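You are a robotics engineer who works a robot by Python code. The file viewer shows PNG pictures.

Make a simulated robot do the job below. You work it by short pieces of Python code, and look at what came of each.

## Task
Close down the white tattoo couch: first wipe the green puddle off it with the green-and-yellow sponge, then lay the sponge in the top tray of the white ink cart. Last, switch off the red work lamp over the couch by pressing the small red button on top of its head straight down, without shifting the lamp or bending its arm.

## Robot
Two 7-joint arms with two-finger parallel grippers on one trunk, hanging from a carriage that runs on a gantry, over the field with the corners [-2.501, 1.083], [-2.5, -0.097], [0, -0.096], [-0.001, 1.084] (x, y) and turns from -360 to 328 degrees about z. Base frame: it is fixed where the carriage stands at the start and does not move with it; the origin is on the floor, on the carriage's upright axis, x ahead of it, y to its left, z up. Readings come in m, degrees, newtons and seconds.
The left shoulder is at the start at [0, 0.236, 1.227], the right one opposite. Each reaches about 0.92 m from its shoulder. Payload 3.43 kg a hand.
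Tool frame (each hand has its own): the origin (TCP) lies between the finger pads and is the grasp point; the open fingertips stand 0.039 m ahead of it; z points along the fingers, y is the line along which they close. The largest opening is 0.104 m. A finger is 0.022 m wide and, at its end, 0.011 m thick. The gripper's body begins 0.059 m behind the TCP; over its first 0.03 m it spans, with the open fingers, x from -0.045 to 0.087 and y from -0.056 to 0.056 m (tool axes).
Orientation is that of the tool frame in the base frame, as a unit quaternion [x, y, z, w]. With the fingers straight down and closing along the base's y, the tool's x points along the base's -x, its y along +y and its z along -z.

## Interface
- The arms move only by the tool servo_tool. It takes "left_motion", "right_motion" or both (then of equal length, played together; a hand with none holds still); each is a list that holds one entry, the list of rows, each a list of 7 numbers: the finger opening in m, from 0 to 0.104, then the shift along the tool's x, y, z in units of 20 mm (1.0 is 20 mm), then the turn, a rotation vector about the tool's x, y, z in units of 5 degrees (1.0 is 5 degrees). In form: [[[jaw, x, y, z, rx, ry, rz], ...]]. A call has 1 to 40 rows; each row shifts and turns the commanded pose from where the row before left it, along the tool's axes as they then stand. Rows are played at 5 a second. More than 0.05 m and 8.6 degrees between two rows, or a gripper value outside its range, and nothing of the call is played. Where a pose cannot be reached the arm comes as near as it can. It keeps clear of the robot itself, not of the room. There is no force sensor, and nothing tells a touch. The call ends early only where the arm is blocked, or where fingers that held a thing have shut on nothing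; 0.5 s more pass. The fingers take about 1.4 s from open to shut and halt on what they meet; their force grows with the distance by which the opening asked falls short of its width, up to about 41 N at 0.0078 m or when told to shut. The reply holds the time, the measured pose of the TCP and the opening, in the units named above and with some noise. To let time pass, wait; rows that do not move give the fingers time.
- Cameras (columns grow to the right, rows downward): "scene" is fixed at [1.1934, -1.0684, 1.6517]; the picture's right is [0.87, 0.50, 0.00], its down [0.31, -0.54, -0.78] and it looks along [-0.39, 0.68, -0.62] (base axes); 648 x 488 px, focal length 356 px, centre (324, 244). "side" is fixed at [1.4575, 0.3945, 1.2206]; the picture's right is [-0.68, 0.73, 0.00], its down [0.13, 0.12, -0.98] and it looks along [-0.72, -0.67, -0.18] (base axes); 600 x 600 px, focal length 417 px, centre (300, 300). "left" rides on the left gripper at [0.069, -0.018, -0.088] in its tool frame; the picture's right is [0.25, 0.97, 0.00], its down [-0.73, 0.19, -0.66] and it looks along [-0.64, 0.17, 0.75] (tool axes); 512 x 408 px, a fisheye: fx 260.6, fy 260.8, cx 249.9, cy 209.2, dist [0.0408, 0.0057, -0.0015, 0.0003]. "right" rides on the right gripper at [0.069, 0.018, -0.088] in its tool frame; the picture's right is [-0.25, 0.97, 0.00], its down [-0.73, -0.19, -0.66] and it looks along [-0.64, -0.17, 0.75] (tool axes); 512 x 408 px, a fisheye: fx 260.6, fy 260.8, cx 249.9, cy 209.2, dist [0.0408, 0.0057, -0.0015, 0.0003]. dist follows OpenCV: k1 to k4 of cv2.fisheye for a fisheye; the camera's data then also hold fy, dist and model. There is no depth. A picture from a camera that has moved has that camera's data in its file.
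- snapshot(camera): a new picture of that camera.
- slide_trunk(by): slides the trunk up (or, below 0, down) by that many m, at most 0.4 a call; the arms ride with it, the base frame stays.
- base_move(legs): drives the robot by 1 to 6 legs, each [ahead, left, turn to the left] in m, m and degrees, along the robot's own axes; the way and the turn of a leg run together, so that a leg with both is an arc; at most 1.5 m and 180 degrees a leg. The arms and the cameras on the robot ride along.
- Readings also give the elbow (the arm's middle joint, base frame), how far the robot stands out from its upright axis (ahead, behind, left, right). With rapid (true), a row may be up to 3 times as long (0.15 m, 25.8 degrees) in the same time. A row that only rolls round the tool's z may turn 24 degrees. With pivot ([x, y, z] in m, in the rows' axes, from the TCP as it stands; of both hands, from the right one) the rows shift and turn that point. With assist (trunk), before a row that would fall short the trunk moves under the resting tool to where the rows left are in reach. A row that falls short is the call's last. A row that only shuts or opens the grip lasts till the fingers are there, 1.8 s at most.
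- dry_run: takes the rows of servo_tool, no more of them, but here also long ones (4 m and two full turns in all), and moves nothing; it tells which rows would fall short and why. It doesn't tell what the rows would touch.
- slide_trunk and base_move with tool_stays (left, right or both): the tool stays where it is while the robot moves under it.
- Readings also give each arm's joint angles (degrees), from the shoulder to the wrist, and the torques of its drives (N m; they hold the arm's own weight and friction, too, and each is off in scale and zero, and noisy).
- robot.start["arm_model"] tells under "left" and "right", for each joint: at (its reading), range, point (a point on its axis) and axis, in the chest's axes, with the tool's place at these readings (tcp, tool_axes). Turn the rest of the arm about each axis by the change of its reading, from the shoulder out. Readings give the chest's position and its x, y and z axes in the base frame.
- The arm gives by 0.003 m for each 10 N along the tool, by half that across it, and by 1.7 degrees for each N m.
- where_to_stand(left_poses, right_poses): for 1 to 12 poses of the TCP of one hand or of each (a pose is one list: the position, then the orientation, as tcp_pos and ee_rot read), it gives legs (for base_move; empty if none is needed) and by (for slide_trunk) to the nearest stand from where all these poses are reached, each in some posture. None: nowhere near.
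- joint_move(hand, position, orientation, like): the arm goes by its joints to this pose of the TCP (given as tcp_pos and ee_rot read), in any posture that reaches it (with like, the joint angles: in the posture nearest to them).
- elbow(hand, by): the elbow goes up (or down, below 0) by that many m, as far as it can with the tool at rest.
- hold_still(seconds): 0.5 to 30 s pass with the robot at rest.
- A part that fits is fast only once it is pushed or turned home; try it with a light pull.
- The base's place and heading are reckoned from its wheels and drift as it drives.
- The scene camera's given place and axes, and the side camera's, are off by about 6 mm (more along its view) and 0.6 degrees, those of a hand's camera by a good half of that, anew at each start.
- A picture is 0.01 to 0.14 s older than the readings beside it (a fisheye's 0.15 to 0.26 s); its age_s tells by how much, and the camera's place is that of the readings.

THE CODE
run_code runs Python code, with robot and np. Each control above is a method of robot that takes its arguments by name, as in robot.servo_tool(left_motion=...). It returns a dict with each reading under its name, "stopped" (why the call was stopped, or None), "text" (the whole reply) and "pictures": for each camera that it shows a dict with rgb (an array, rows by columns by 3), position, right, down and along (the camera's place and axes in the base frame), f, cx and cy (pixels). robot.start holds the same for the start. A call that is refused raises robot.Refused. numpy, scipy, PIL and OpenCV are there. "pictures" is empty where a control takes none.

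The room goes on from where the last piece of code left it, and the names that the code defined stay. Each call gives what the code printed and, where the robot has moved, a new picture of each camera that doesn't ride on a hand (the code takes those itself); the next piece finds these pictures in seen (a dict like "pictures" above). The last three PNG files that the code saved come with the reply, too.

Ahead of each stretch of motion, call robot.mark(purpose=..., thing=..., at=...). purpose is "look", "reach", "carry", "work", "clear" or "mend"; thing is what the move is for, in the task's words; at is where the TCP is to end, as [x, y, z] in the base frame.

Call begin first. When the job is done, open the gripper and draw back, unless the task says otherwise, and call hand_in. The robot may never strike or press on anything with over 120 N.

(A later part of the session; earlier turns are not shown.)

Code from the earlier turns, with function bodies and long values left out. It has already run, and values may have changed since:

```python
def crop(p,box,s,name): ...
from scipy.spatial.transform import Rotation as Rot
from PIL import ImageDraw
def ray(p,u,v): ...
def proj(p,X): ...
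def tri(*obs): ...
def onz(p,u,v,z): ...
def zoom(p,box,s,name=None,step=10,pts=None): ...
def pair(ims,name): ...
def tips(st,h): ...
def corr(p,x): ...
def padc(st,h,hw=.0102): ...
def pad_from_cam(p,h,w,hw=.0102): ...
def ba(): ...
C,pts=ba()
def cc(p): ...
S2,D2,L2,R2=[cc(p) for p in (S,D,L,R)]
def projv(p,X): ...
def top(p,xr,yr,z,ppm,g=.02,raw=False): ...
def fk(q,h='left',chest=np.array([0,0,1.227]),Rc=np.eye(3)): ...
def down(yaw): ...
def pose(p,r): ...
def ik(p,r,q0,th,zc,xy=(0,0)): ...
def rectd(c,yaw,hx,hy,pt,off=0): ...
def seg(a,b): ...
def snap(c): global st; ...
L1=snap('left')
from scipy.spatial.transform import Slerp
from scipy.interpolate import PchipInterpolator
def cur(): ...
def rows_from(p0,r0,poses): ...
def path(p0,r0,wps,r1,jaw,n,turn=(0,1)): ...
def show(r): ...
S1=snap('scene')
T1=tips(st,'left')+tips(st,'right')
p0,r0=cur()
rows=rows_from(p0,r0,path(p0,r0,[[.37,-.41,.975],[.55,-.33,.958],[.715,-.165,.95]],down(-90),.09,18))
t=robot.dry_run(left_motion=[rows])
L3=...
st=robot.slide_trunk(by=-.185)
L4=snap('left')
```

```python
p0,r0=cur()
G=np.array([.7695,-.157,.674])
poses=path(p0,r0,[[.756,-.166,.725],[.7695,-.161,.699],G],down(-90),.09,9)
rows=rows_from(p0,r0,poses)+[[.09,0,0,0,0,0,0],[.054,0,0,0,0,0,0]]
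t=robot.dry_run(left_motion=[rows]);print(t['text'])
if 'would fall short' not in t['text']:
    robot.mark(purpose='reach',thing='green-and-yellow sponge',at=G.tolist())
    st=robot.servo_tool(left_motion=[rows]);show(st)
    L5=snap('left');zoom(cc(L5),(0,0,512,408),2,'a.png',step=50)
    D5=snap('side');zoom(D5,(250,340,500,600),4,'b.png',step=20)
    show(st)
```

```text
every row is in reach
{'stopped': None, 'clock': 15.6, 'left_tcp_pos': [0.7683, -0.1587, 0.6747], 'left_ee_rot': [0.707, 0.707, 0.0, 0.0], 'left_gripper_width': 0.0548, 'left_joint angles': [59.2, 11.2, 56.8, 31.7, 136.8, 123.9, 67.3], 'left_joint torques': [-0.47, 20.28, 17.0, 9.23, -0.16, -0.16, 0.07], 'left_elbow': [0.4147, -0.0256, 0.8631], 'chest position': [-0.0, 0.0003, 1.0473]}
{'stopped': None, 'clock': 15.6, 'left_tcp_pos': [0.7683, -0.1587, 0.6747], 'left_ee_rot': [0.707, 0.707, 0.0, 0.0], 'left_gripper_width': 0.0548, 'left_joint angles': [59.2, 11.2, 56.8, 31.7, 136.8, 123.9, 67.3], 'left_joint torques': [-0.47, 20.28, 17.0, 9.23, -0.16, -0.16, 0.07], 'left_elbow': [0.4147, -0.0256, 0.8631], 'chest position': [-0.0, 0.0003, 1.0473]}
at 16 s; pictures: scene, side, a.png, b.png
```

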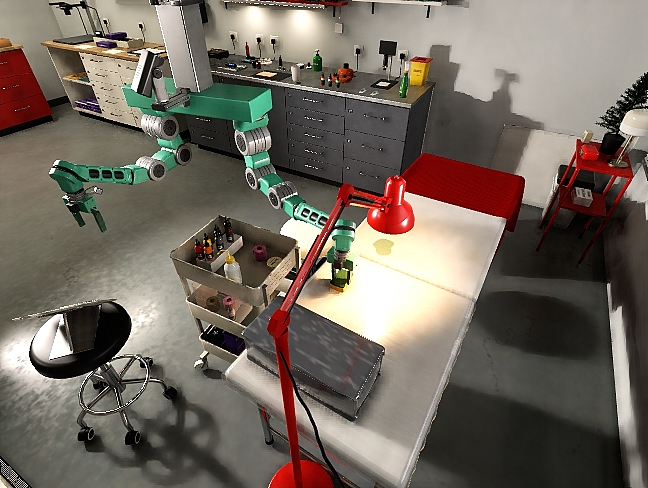

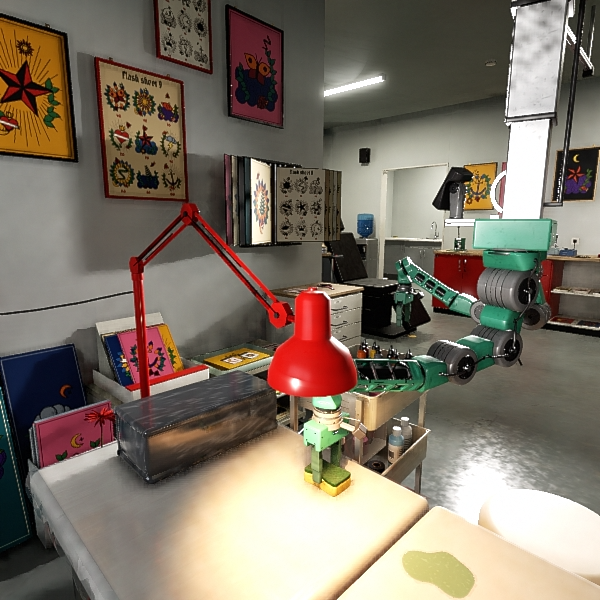

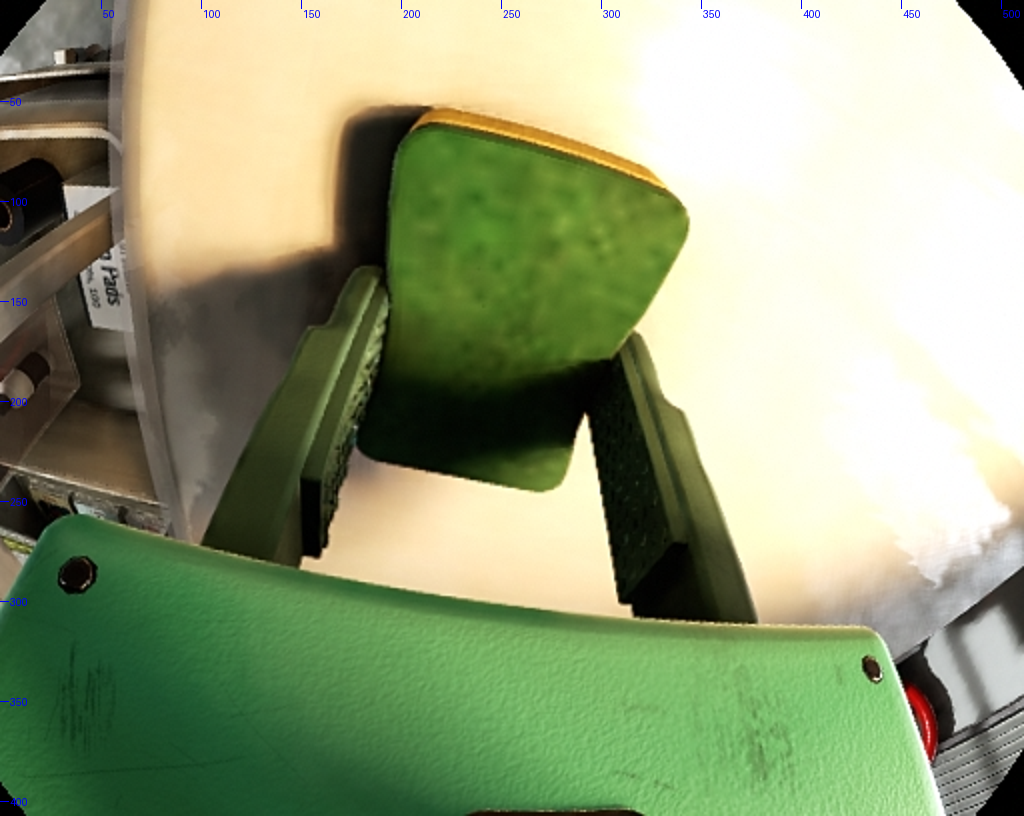

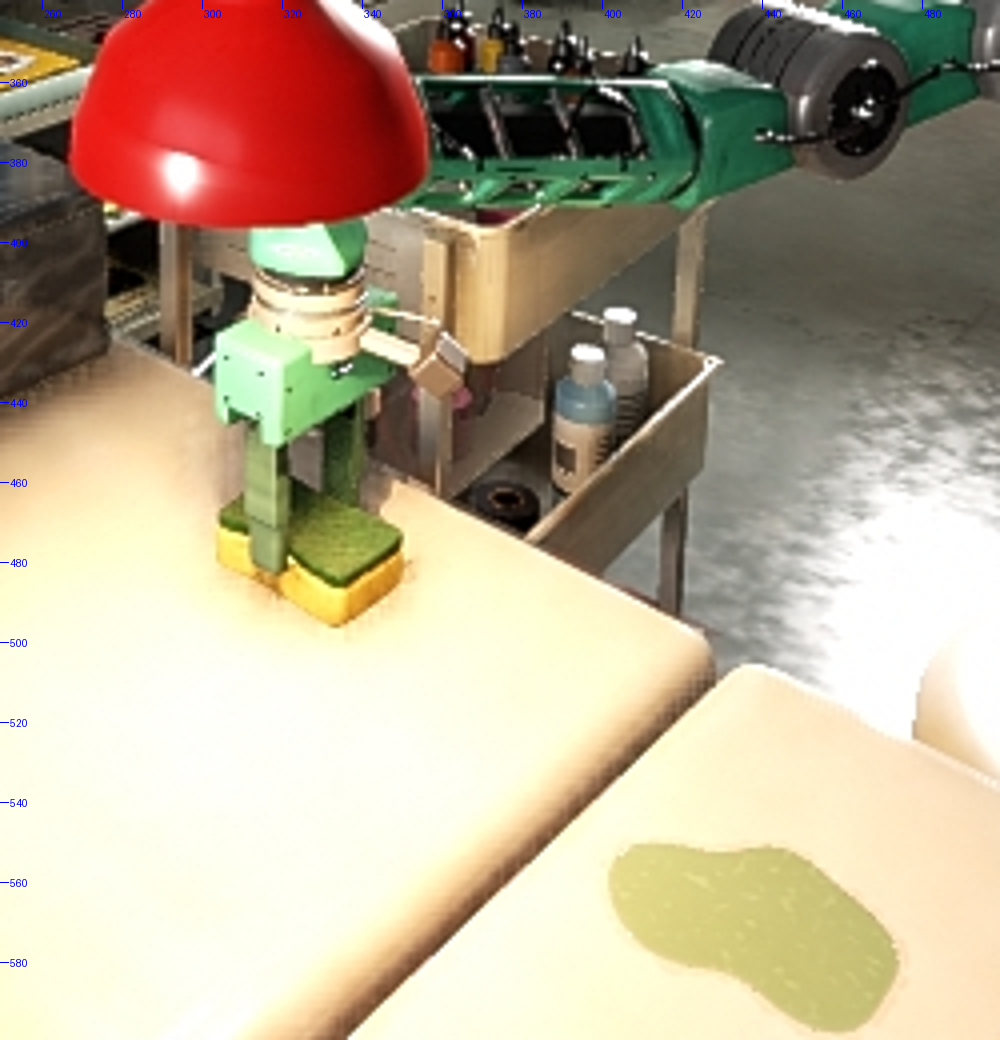

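```python
J=.045
A=np.array([.80,.062,.671])
p0,r0=G,down(-90)
poses=path(p0,r0,[[.762,-.15,.692],[.748,-.08,.698],[.785,.04,.693],A],down(-90),J,12)
rows=[[J,0,0,0,0,0,0]]+rows_from(p0,r0,poses)
t=robot.dry_run(left_motion=[rows]);print(t['text'])
if 'would fall short' not in t['text']:
    robot.mark(purpose='carry',thing='green-and-yellow sponge',at=A.tolist())
    st=robot.servo_tool(left_motion=[rows]);show(st)
    L6=snap('left');zoom(cc(L6),(0,0,512,408),2,'a.png',step=50)
    D6=snap('side');zoom(D6,(330,440,510,600),6,'b.png',step=20)
```

```text
every row is in reach
{'stopped': None, 'clock': 19.1, 'left_tcp_pos': [0.7984, 0.0616, 0.6724], 'left_ee_rot': [0.707, 0.707, -0.002, 0.0], 'left_gripper_width': 0.0456, 'left_joint angles': [81.7, 9.3, 60.0, 29.5, 137.6, 122.8, 45.5], 'left_joint torques': [-0.93, 18.78, 17.15, 9.09, -0.2, -0.48, 0.06], 'left_elbow': [0.4222, 0.0488, 0.8657], 'chest position': [-0.0013, -0.0003, 1.0472]}
at 19 s; pictures: scene, side, a.png, b.png
```

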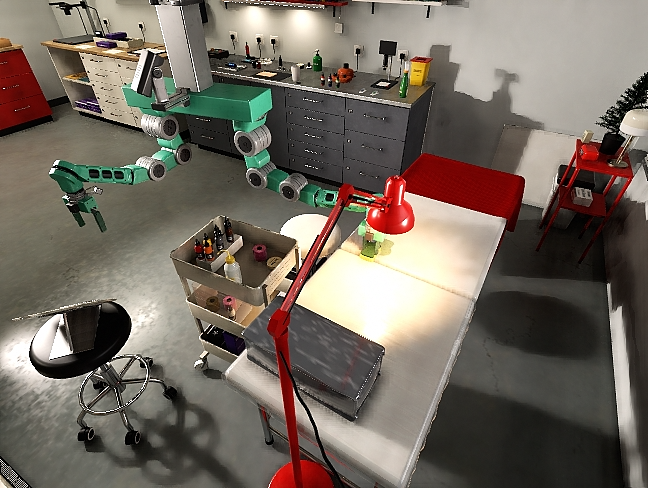

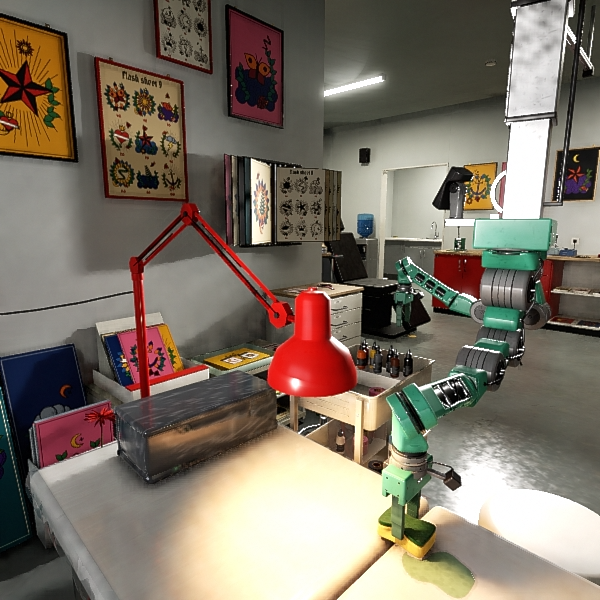

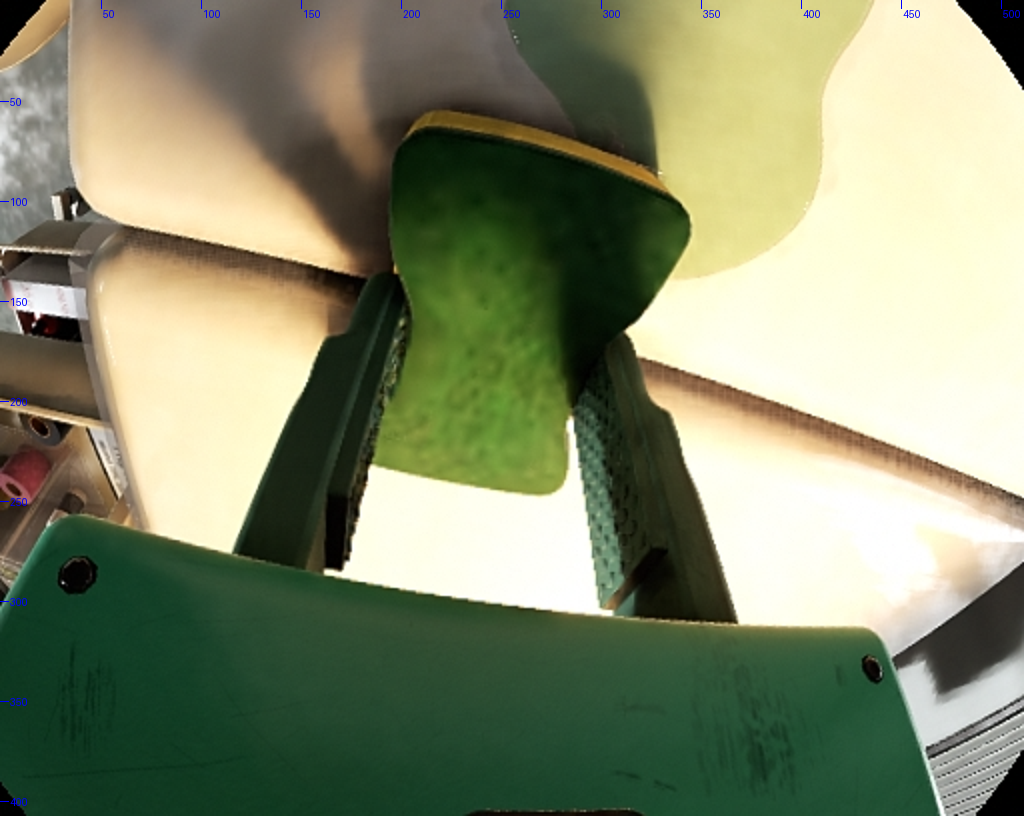

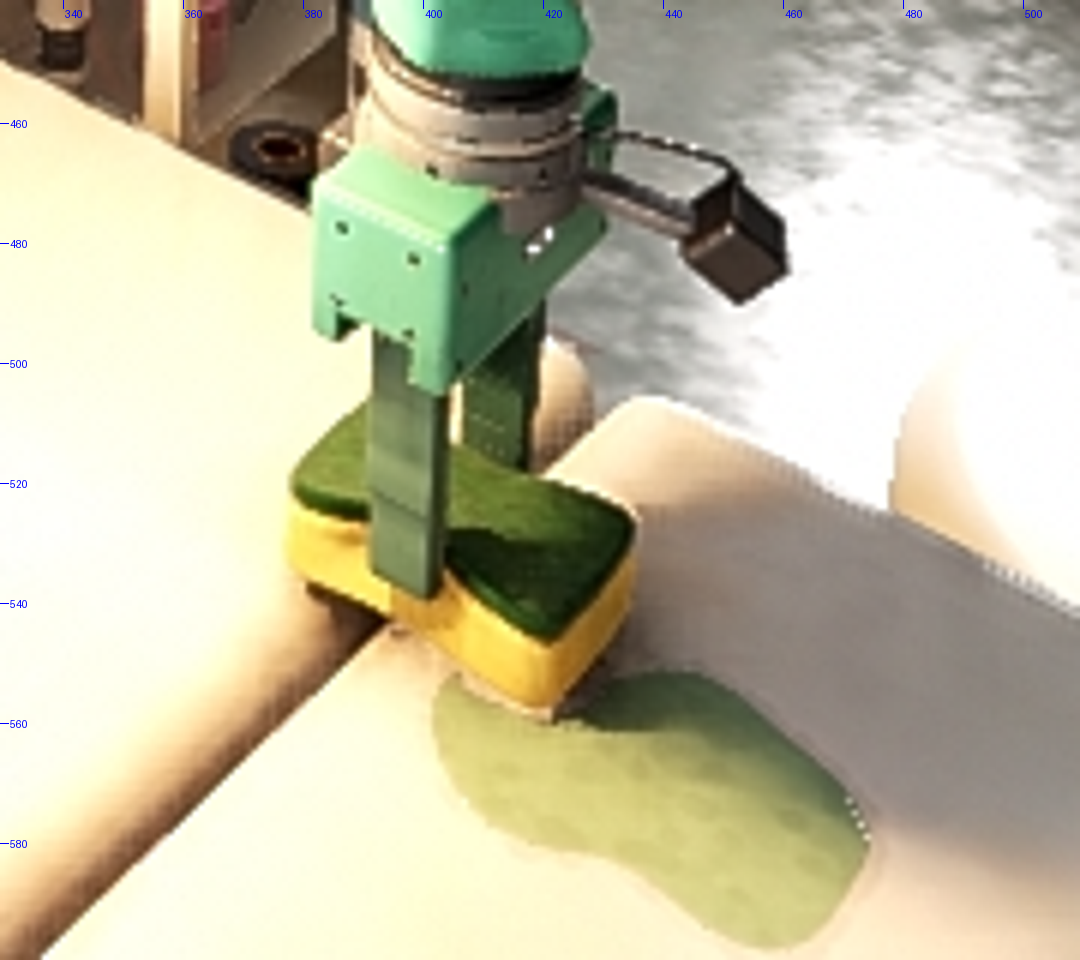

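```python
z=.670
B=np.array([.85,.098,z])
poses=path(A,down(-90),[[.80,.08,z],[.80,.17,z],[.808,.19,z],[.825,.196,z],[.842,.19,z],[.85,.17,z],B],down(-90),J,30)
rows=rows_from(A,down(-90),poses)
t=robot.dry_run(left_motion=[rows]);print(t['text'])
if 'would fall short' not in t['text']:
    robot.mark(purpose='work',thing='green puddle',at=B.tolist())
    st=robot.servo_tool(left_motion=[rows]);show(st)
    L7=snap('left');zoom(cc(L7),(0,0,512,408),2,'a.png',step=50)
    D7=snap('side');S7=snap('scene');pair([zoom(D7,(350,490,500,600),5,step=20),zoom(S7,(350,220,420,280),8)],'b.png')
```

```text
every row is in reach
{'stopped': None, 'clock': 25.8, 'left_tcp_pos': [0.85, 0.0972, 0.6706], 'left_ee_rot': [0.707, 0.707, 0.001, 0.0], 'left_gripper_width': 0.0456, 'left_joint angles': [84.8, 28.3, 43.5, 22.5, 141.3, 115.8, 46.4], 'left_joint torques': [-1.53, 22.05, 16.07, 7.58, 0.2, 0.0, 0.04], 'left_elbow': [0.472, 0.0655, 0.8916], 'chest position': [0.0006, -0.0001, 1.0501]}
at 26 s; pictures: scene, side, a.png, b.png
```

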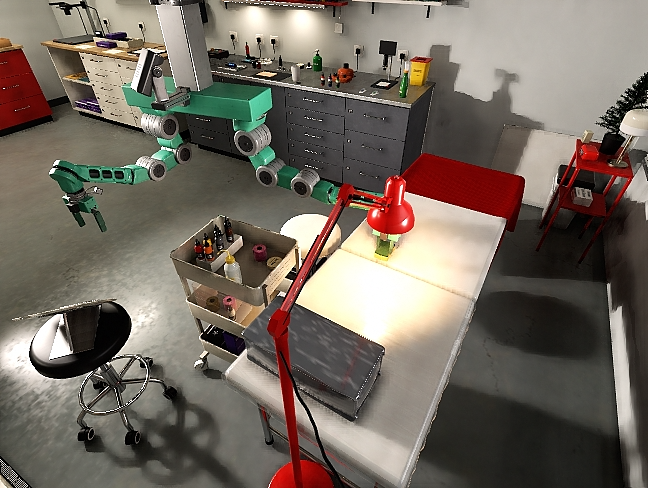

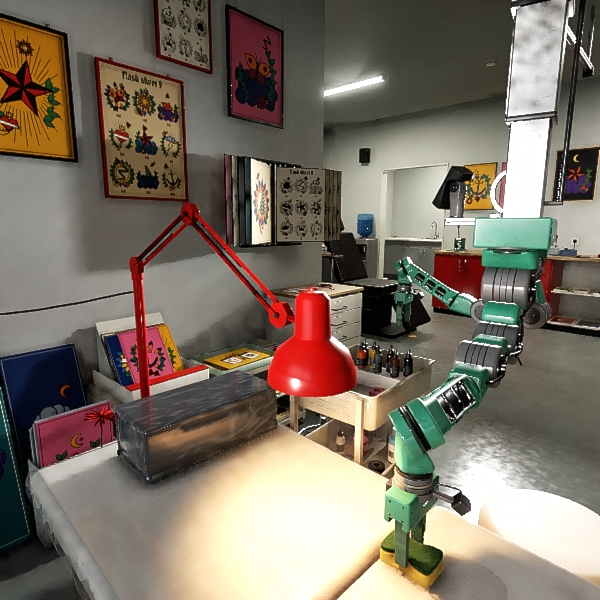

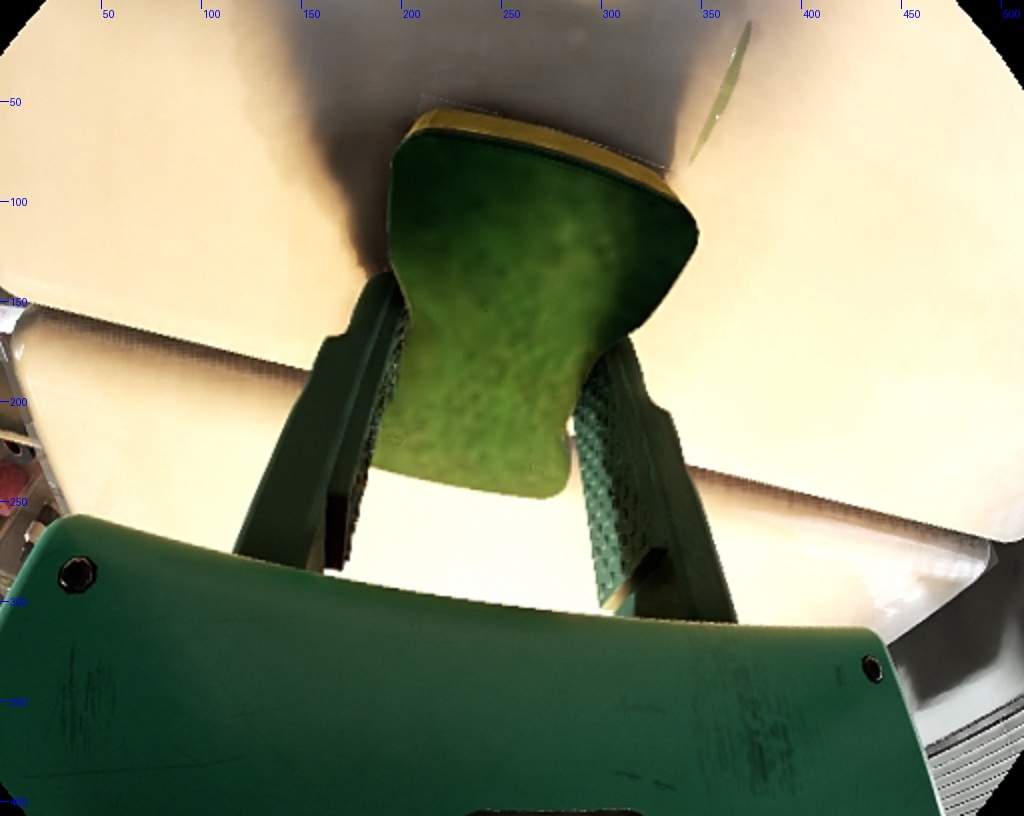

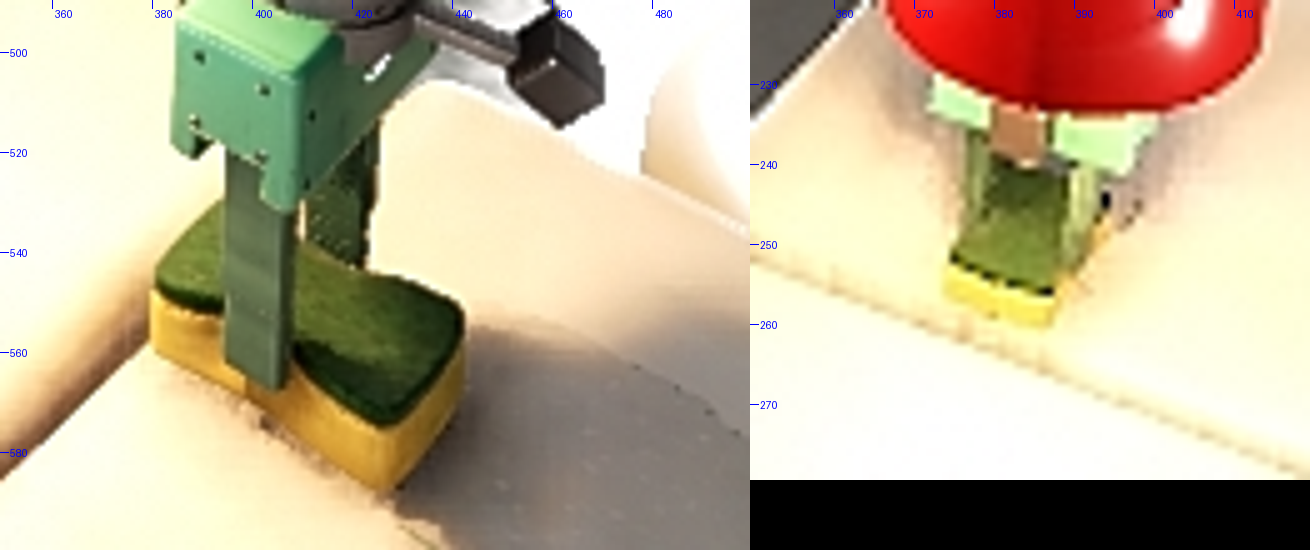

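```python
def avg(c,n=8):
    ps=[snap(c) for i in range(n)];p=dict(ps[0]);p['rgb']=np.mean([np.asarray(q['rgb'],float) for q in ps],0)
    for k in('position','right','down','along'): p[k]=np.mean([q[k] for q in ps],0)
    return p
L7=avg('left');D7=avg('side');S7=avg('scene')
print(onz(cc(L7),345,80,.625),onz(cc(L7),374,10,.625),onz(cc(D7),476,559,.625),onz(cc(D7),495,574,.625),onz(cc(D7),432,592,.625))
pair([top(cc(p),(.72,.94),(0.02,.30),.625,2000) for p in (S7,D7,L7)],'a.png')
zoom(D7,(380,520,560,600),8,'b.png')
```

```text
[0.8877 0.152  0.625 ] [0.8878 0.1905 0.625 ] [0.7562 0.1825 0.625 ] [0.767  0.2187 0.625 ] [0.8749 0.1553 0.625 ]
at 26 s; pictures: a.png, b.png
```

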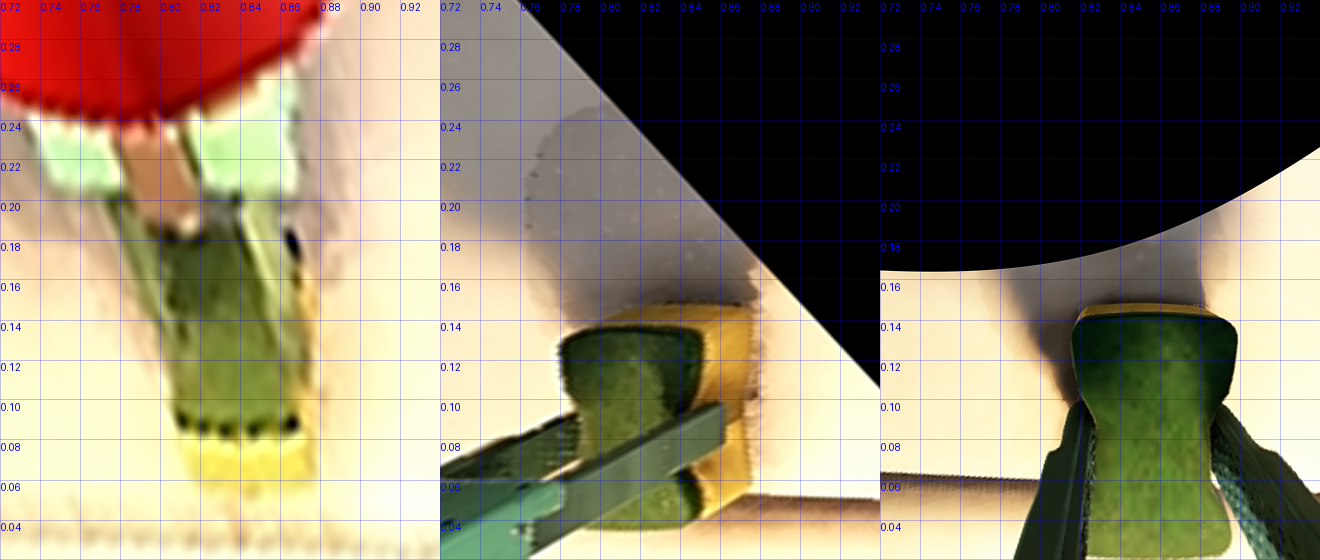

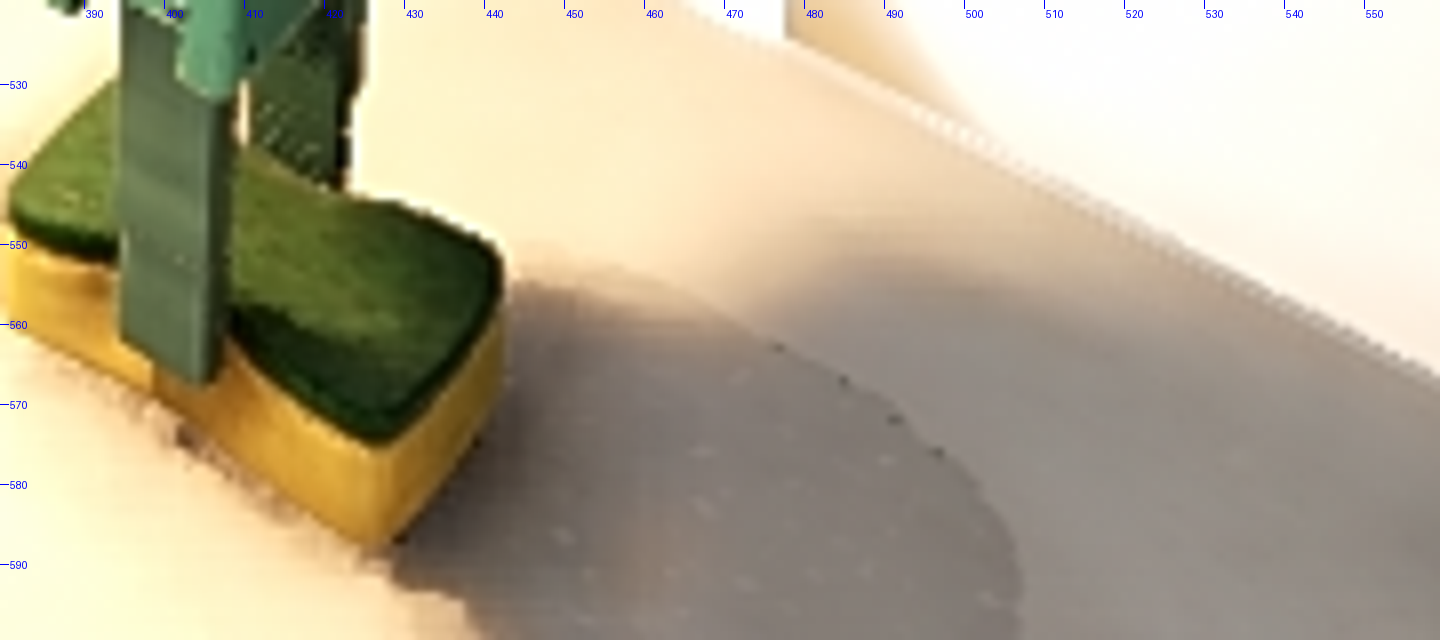

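```python
L8=snap('left')
pair([zoom(L7,(280,0,420,140),5,step=20),zoom(L8,(280,0,420,140),5,step=20)],'a.png')
zoom(L7,(0,0,512,408),2,'b.png',step=50)
print(st['clock'],L8['age_s'])
```

```text
25.8 0.197
at 26 s; pictures: a.png, b.png
```

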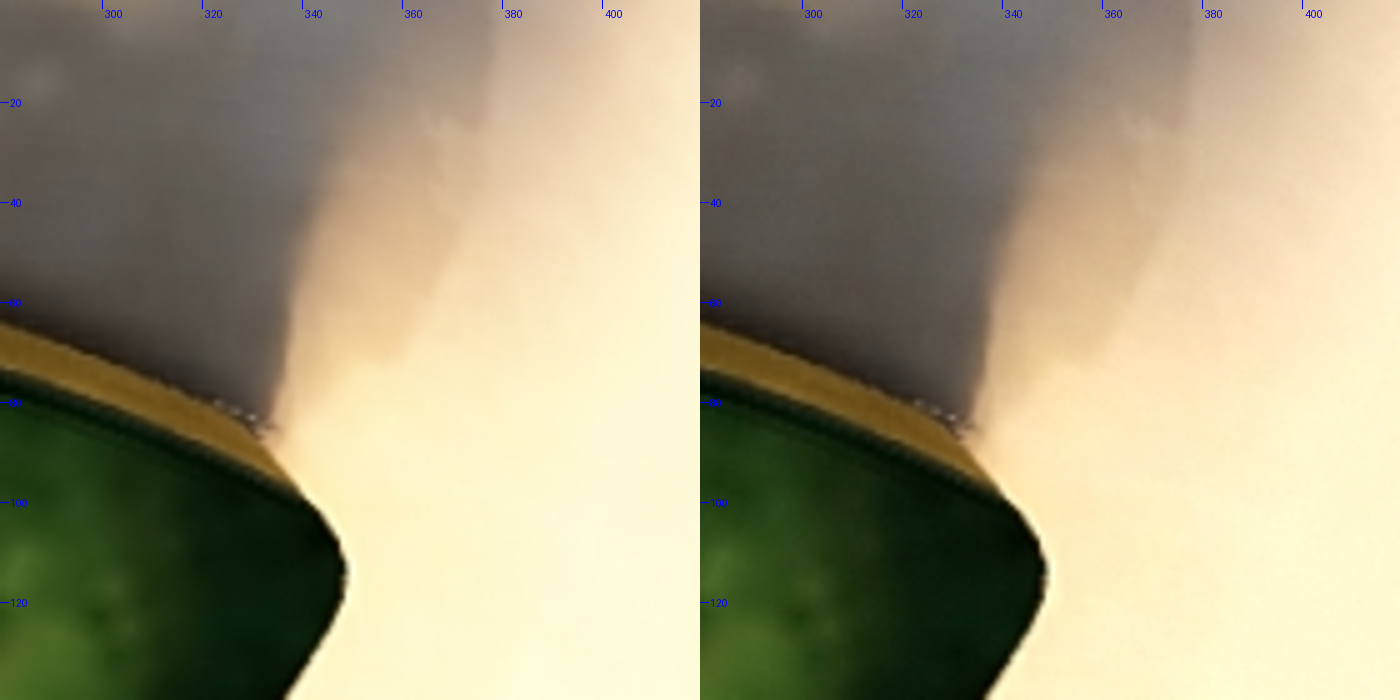

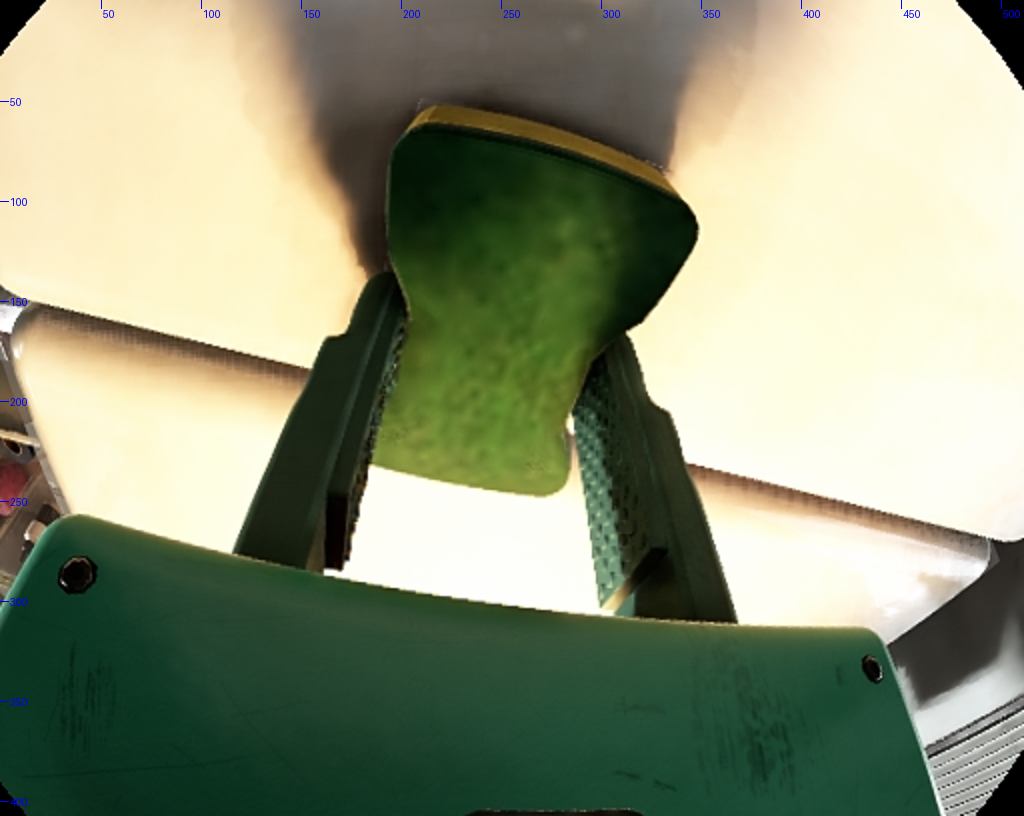

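```python
robot.mark(purpose='carry',thing='green-and-yellow sponge',at=[.51,-.35,.731])
st=robot.slide_trunk(by=.22);show(st)
L9=avg('left',3);D9=avg('side',4);S9=avg('scene',4)
pair([top(cc(p),(.72,.94),(0.0,.30),.625,2000) for p in (S9,D9,L9)],'a.png')
zoom(L9,(0,0,512,408),2,'b.png',step=50)
zoom(D9,(360,510,540,600),8,'c.png')
```

```text
{'stopped': None, 'clock': 29.6, 'left_tcp_pos': [0.85, 0.095, 0.8866], 'left_ee_rot': [0.707, 0.707, 0.0, 0.0], 'left_gripper_width': 0.0456, 'left_joint angles': [84.7, 28.1, 46.5, 19.1, 141.9, 115.0, 46.9], 'left_joint torques': [-0.62, 24.04, 17.64, 9.41, -0.21, -0.1, 0.01], 'left_elbow': [0.4697, 0.0628, 1.1145], 'chest position': [-0.0009, -0.0006, 1.2637]}
at 30 s; pictures: scene, side, a.png, b.png, c.png
```

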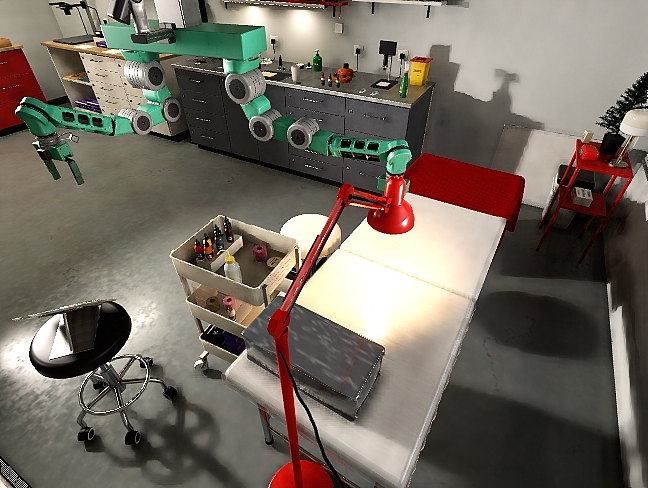

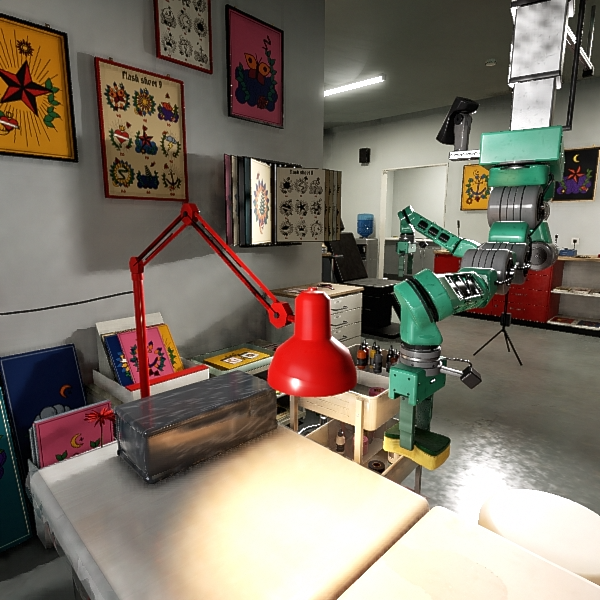

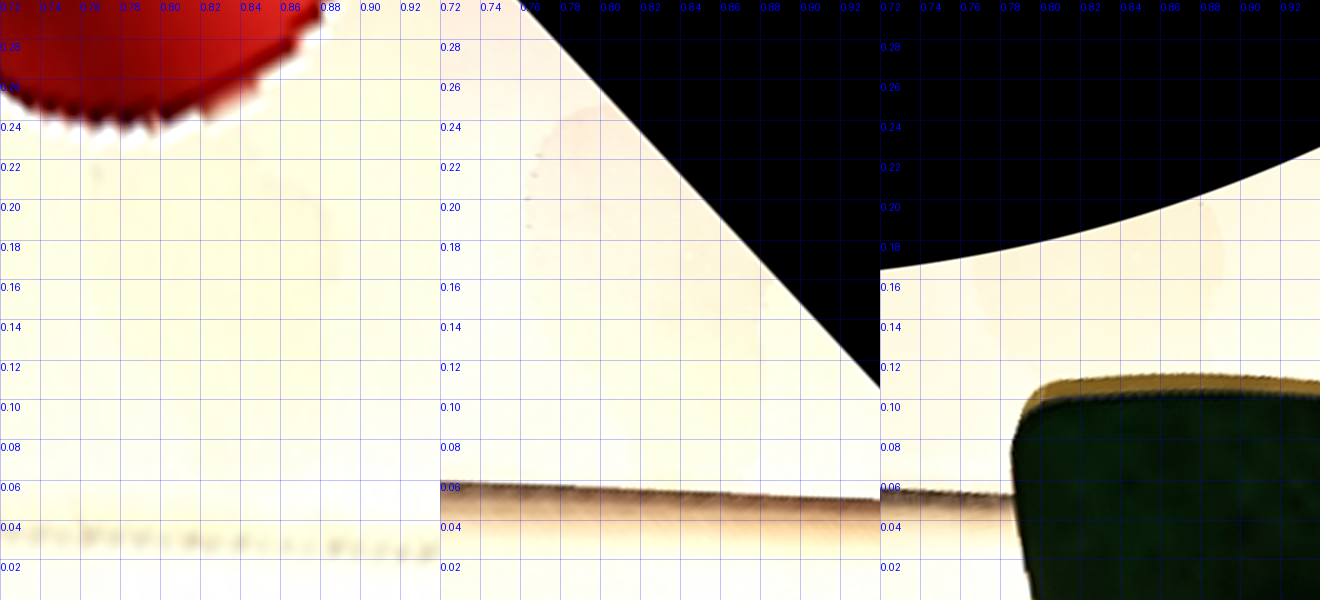

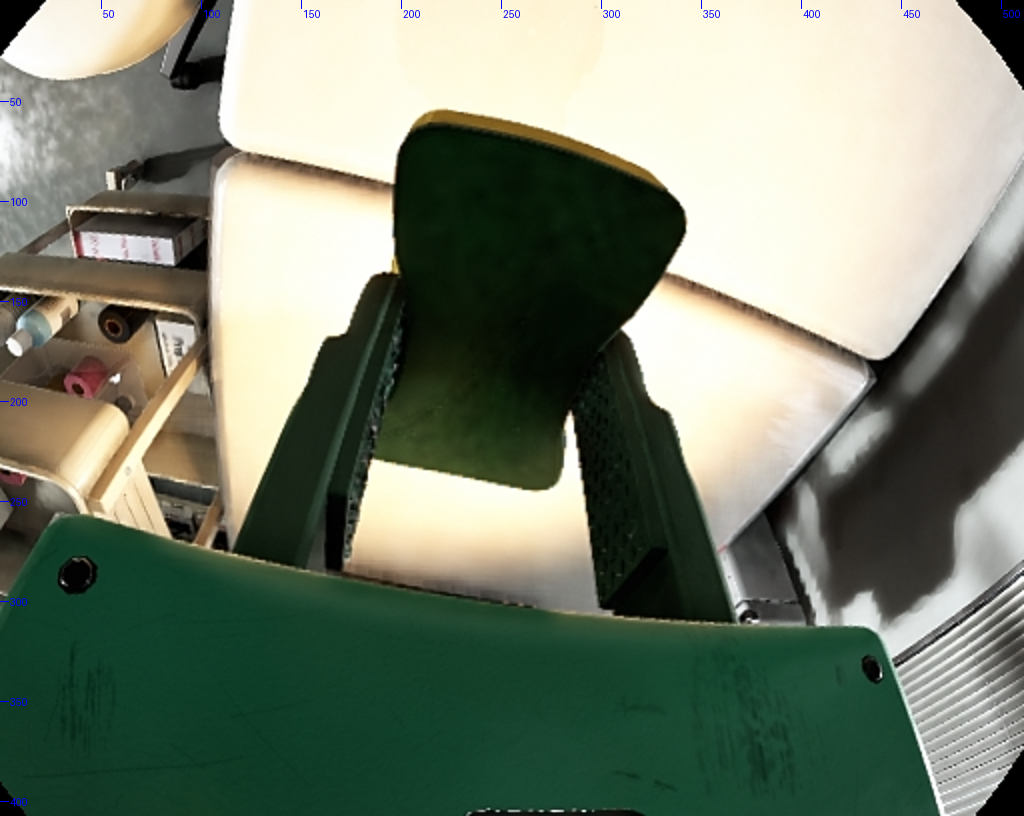

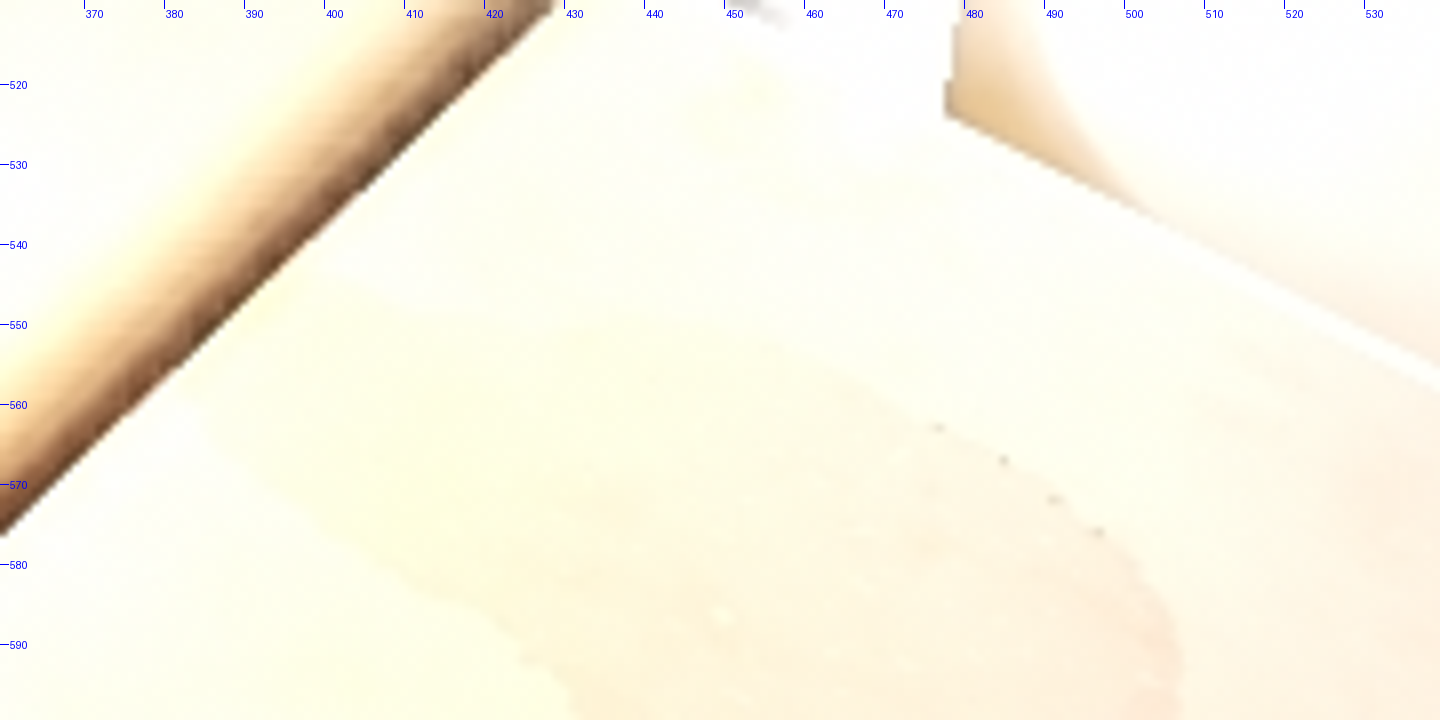

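```python
def foot(c,z,yaw=-90):
    r=down(yaw);o=np.array([c[0],c[1],z])
    return [o+r.apply([a,b,0]) for a,b in[(.046,.031),(.046,-.031),(-.046,.031),(-.046,-.031),(.011,.051),(-.011,.051),(.011,-.051),(-.011,-.051)]]
print('tape',tri((cc(L1),440.7,41),(cc(L3),40.5,100.5)),'tin',tri((cc(L1),455,76.3),(cc(L3),101,108.5)))
print('cap',tri((cc(L1),399,147),(cc(L3),36,217.5)))
print('rack corner bottom',tri((cc(L3),27.5,168),(S2,212,271)))
ims=[]
for p in (R2,cc(L1),cc(L3)):
    im=top(p,(.38,.62),(-.48,-.18),.682,1900);d=ImageDraw.Draw(im)
    for X in foot((.512,-.348),.682):
        x,y=(X[0]-.38)*1900,(-.18-X[1])*1900;d.ellipse([x-3,y-3,x+3,y+3],outline='cyan')
    ims.append(im)
pair(ims,'a.png')
```

```text
tape (array([ 0.4306, -0.2364,  0.7276]), [[0.2, -1.3], [0.6, 1.2]]) tin (array([ 0.5159, -0.2512,  0.6964]), [[0.2, -1.2], [0.5, 1.3]])
cap (array([ 0.4288, -0.4013,  0.7962]), [[-0.0, -0.8], [0.2, 0.6]])
rack corner bottom (array([ 0.3237, -0.3997,  0.6858]), [[-1.6, 0.4], [0.5, 0.7]])
at 30 s; pictures: a.png
```

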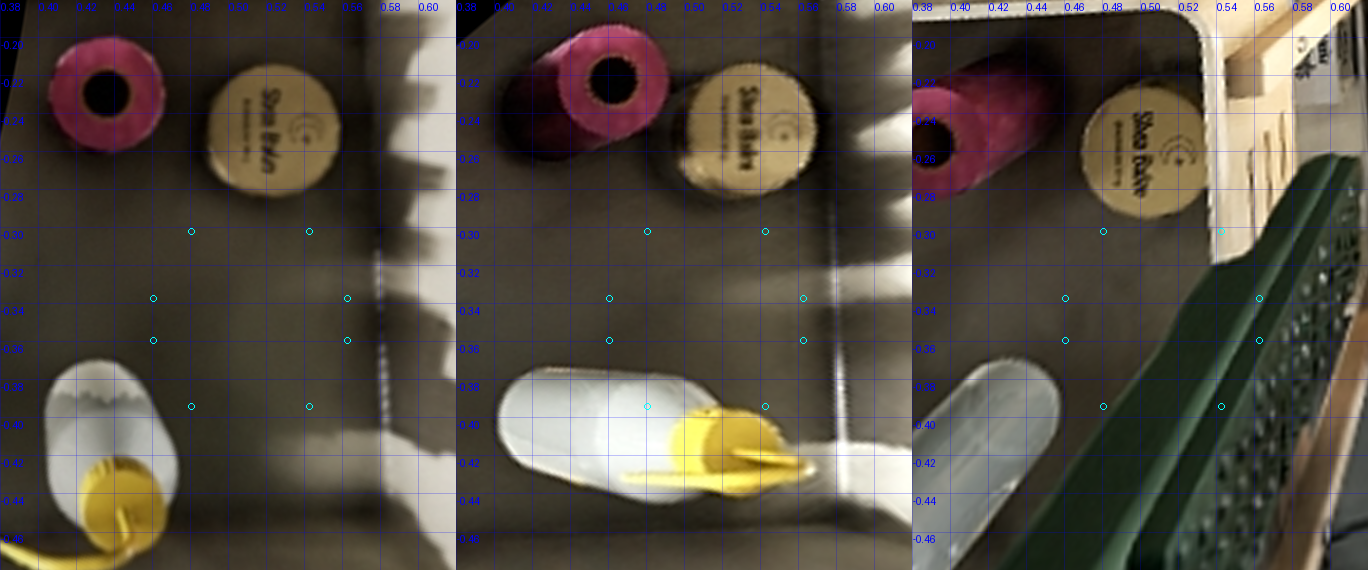

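```python
p0,r0=cur()
E=np.array([.510,-.348,.729])
poses=path(p0,r0,[[.75,.04,.887],[.62,-.17,.887],[.522,-.331,.872],[.510,-.348,.83],E],down(-90),J,26)
rows=rows_from(p0,r0,poses)
t=robot.dry_run(left_motion=[rows]);print(t['text'],np.linalg.norm(np.array(rows)[:,1:4],axis=1).max())
print(min(np.hypot(p[0]-.91,p[1]+.078) for p,_,_ in poses))
if 'would fall short' not in t['text']:
    robot.mark(purpose='carry',thing='green-and-yellow sponge',at=E.tolist())
    st=robot.servo_tool(left_motion=[rows]);show(st)
    L10=snap('left');zoom(cc(L10),(0,0,512,408),2,'a.png',step=50)
    S10=snap('scene');zoom(S10,(165,195,310,320),7,'b.png',step=20)
```

```text
every row is in reach 2.047613196994814
0.183069398074917
{'stopped': None, 'clock': 35.2, 'left_tcp_pos': [0.51, -0.3517, 0.7324], 'left_ee_rot': [0.707, 0.707, 0.0, 0.0], 'left_gripper_width': 0.0456, 'left_joint angles': [25.2, -8.1, 46.4, 48.7, 146.7, 105.5, 111.2], 'left_joint torques': [-0.31, 14.72, 15.48, 9.75, -0.08, -0.24, 0.11], 'left_elbow': [0.2907, -0.0441, 1.0033], 'chest position': [0.0002, -0.0002, 1.2664]}
at 35 s; pictures: scene, side, a.png, b.png
```

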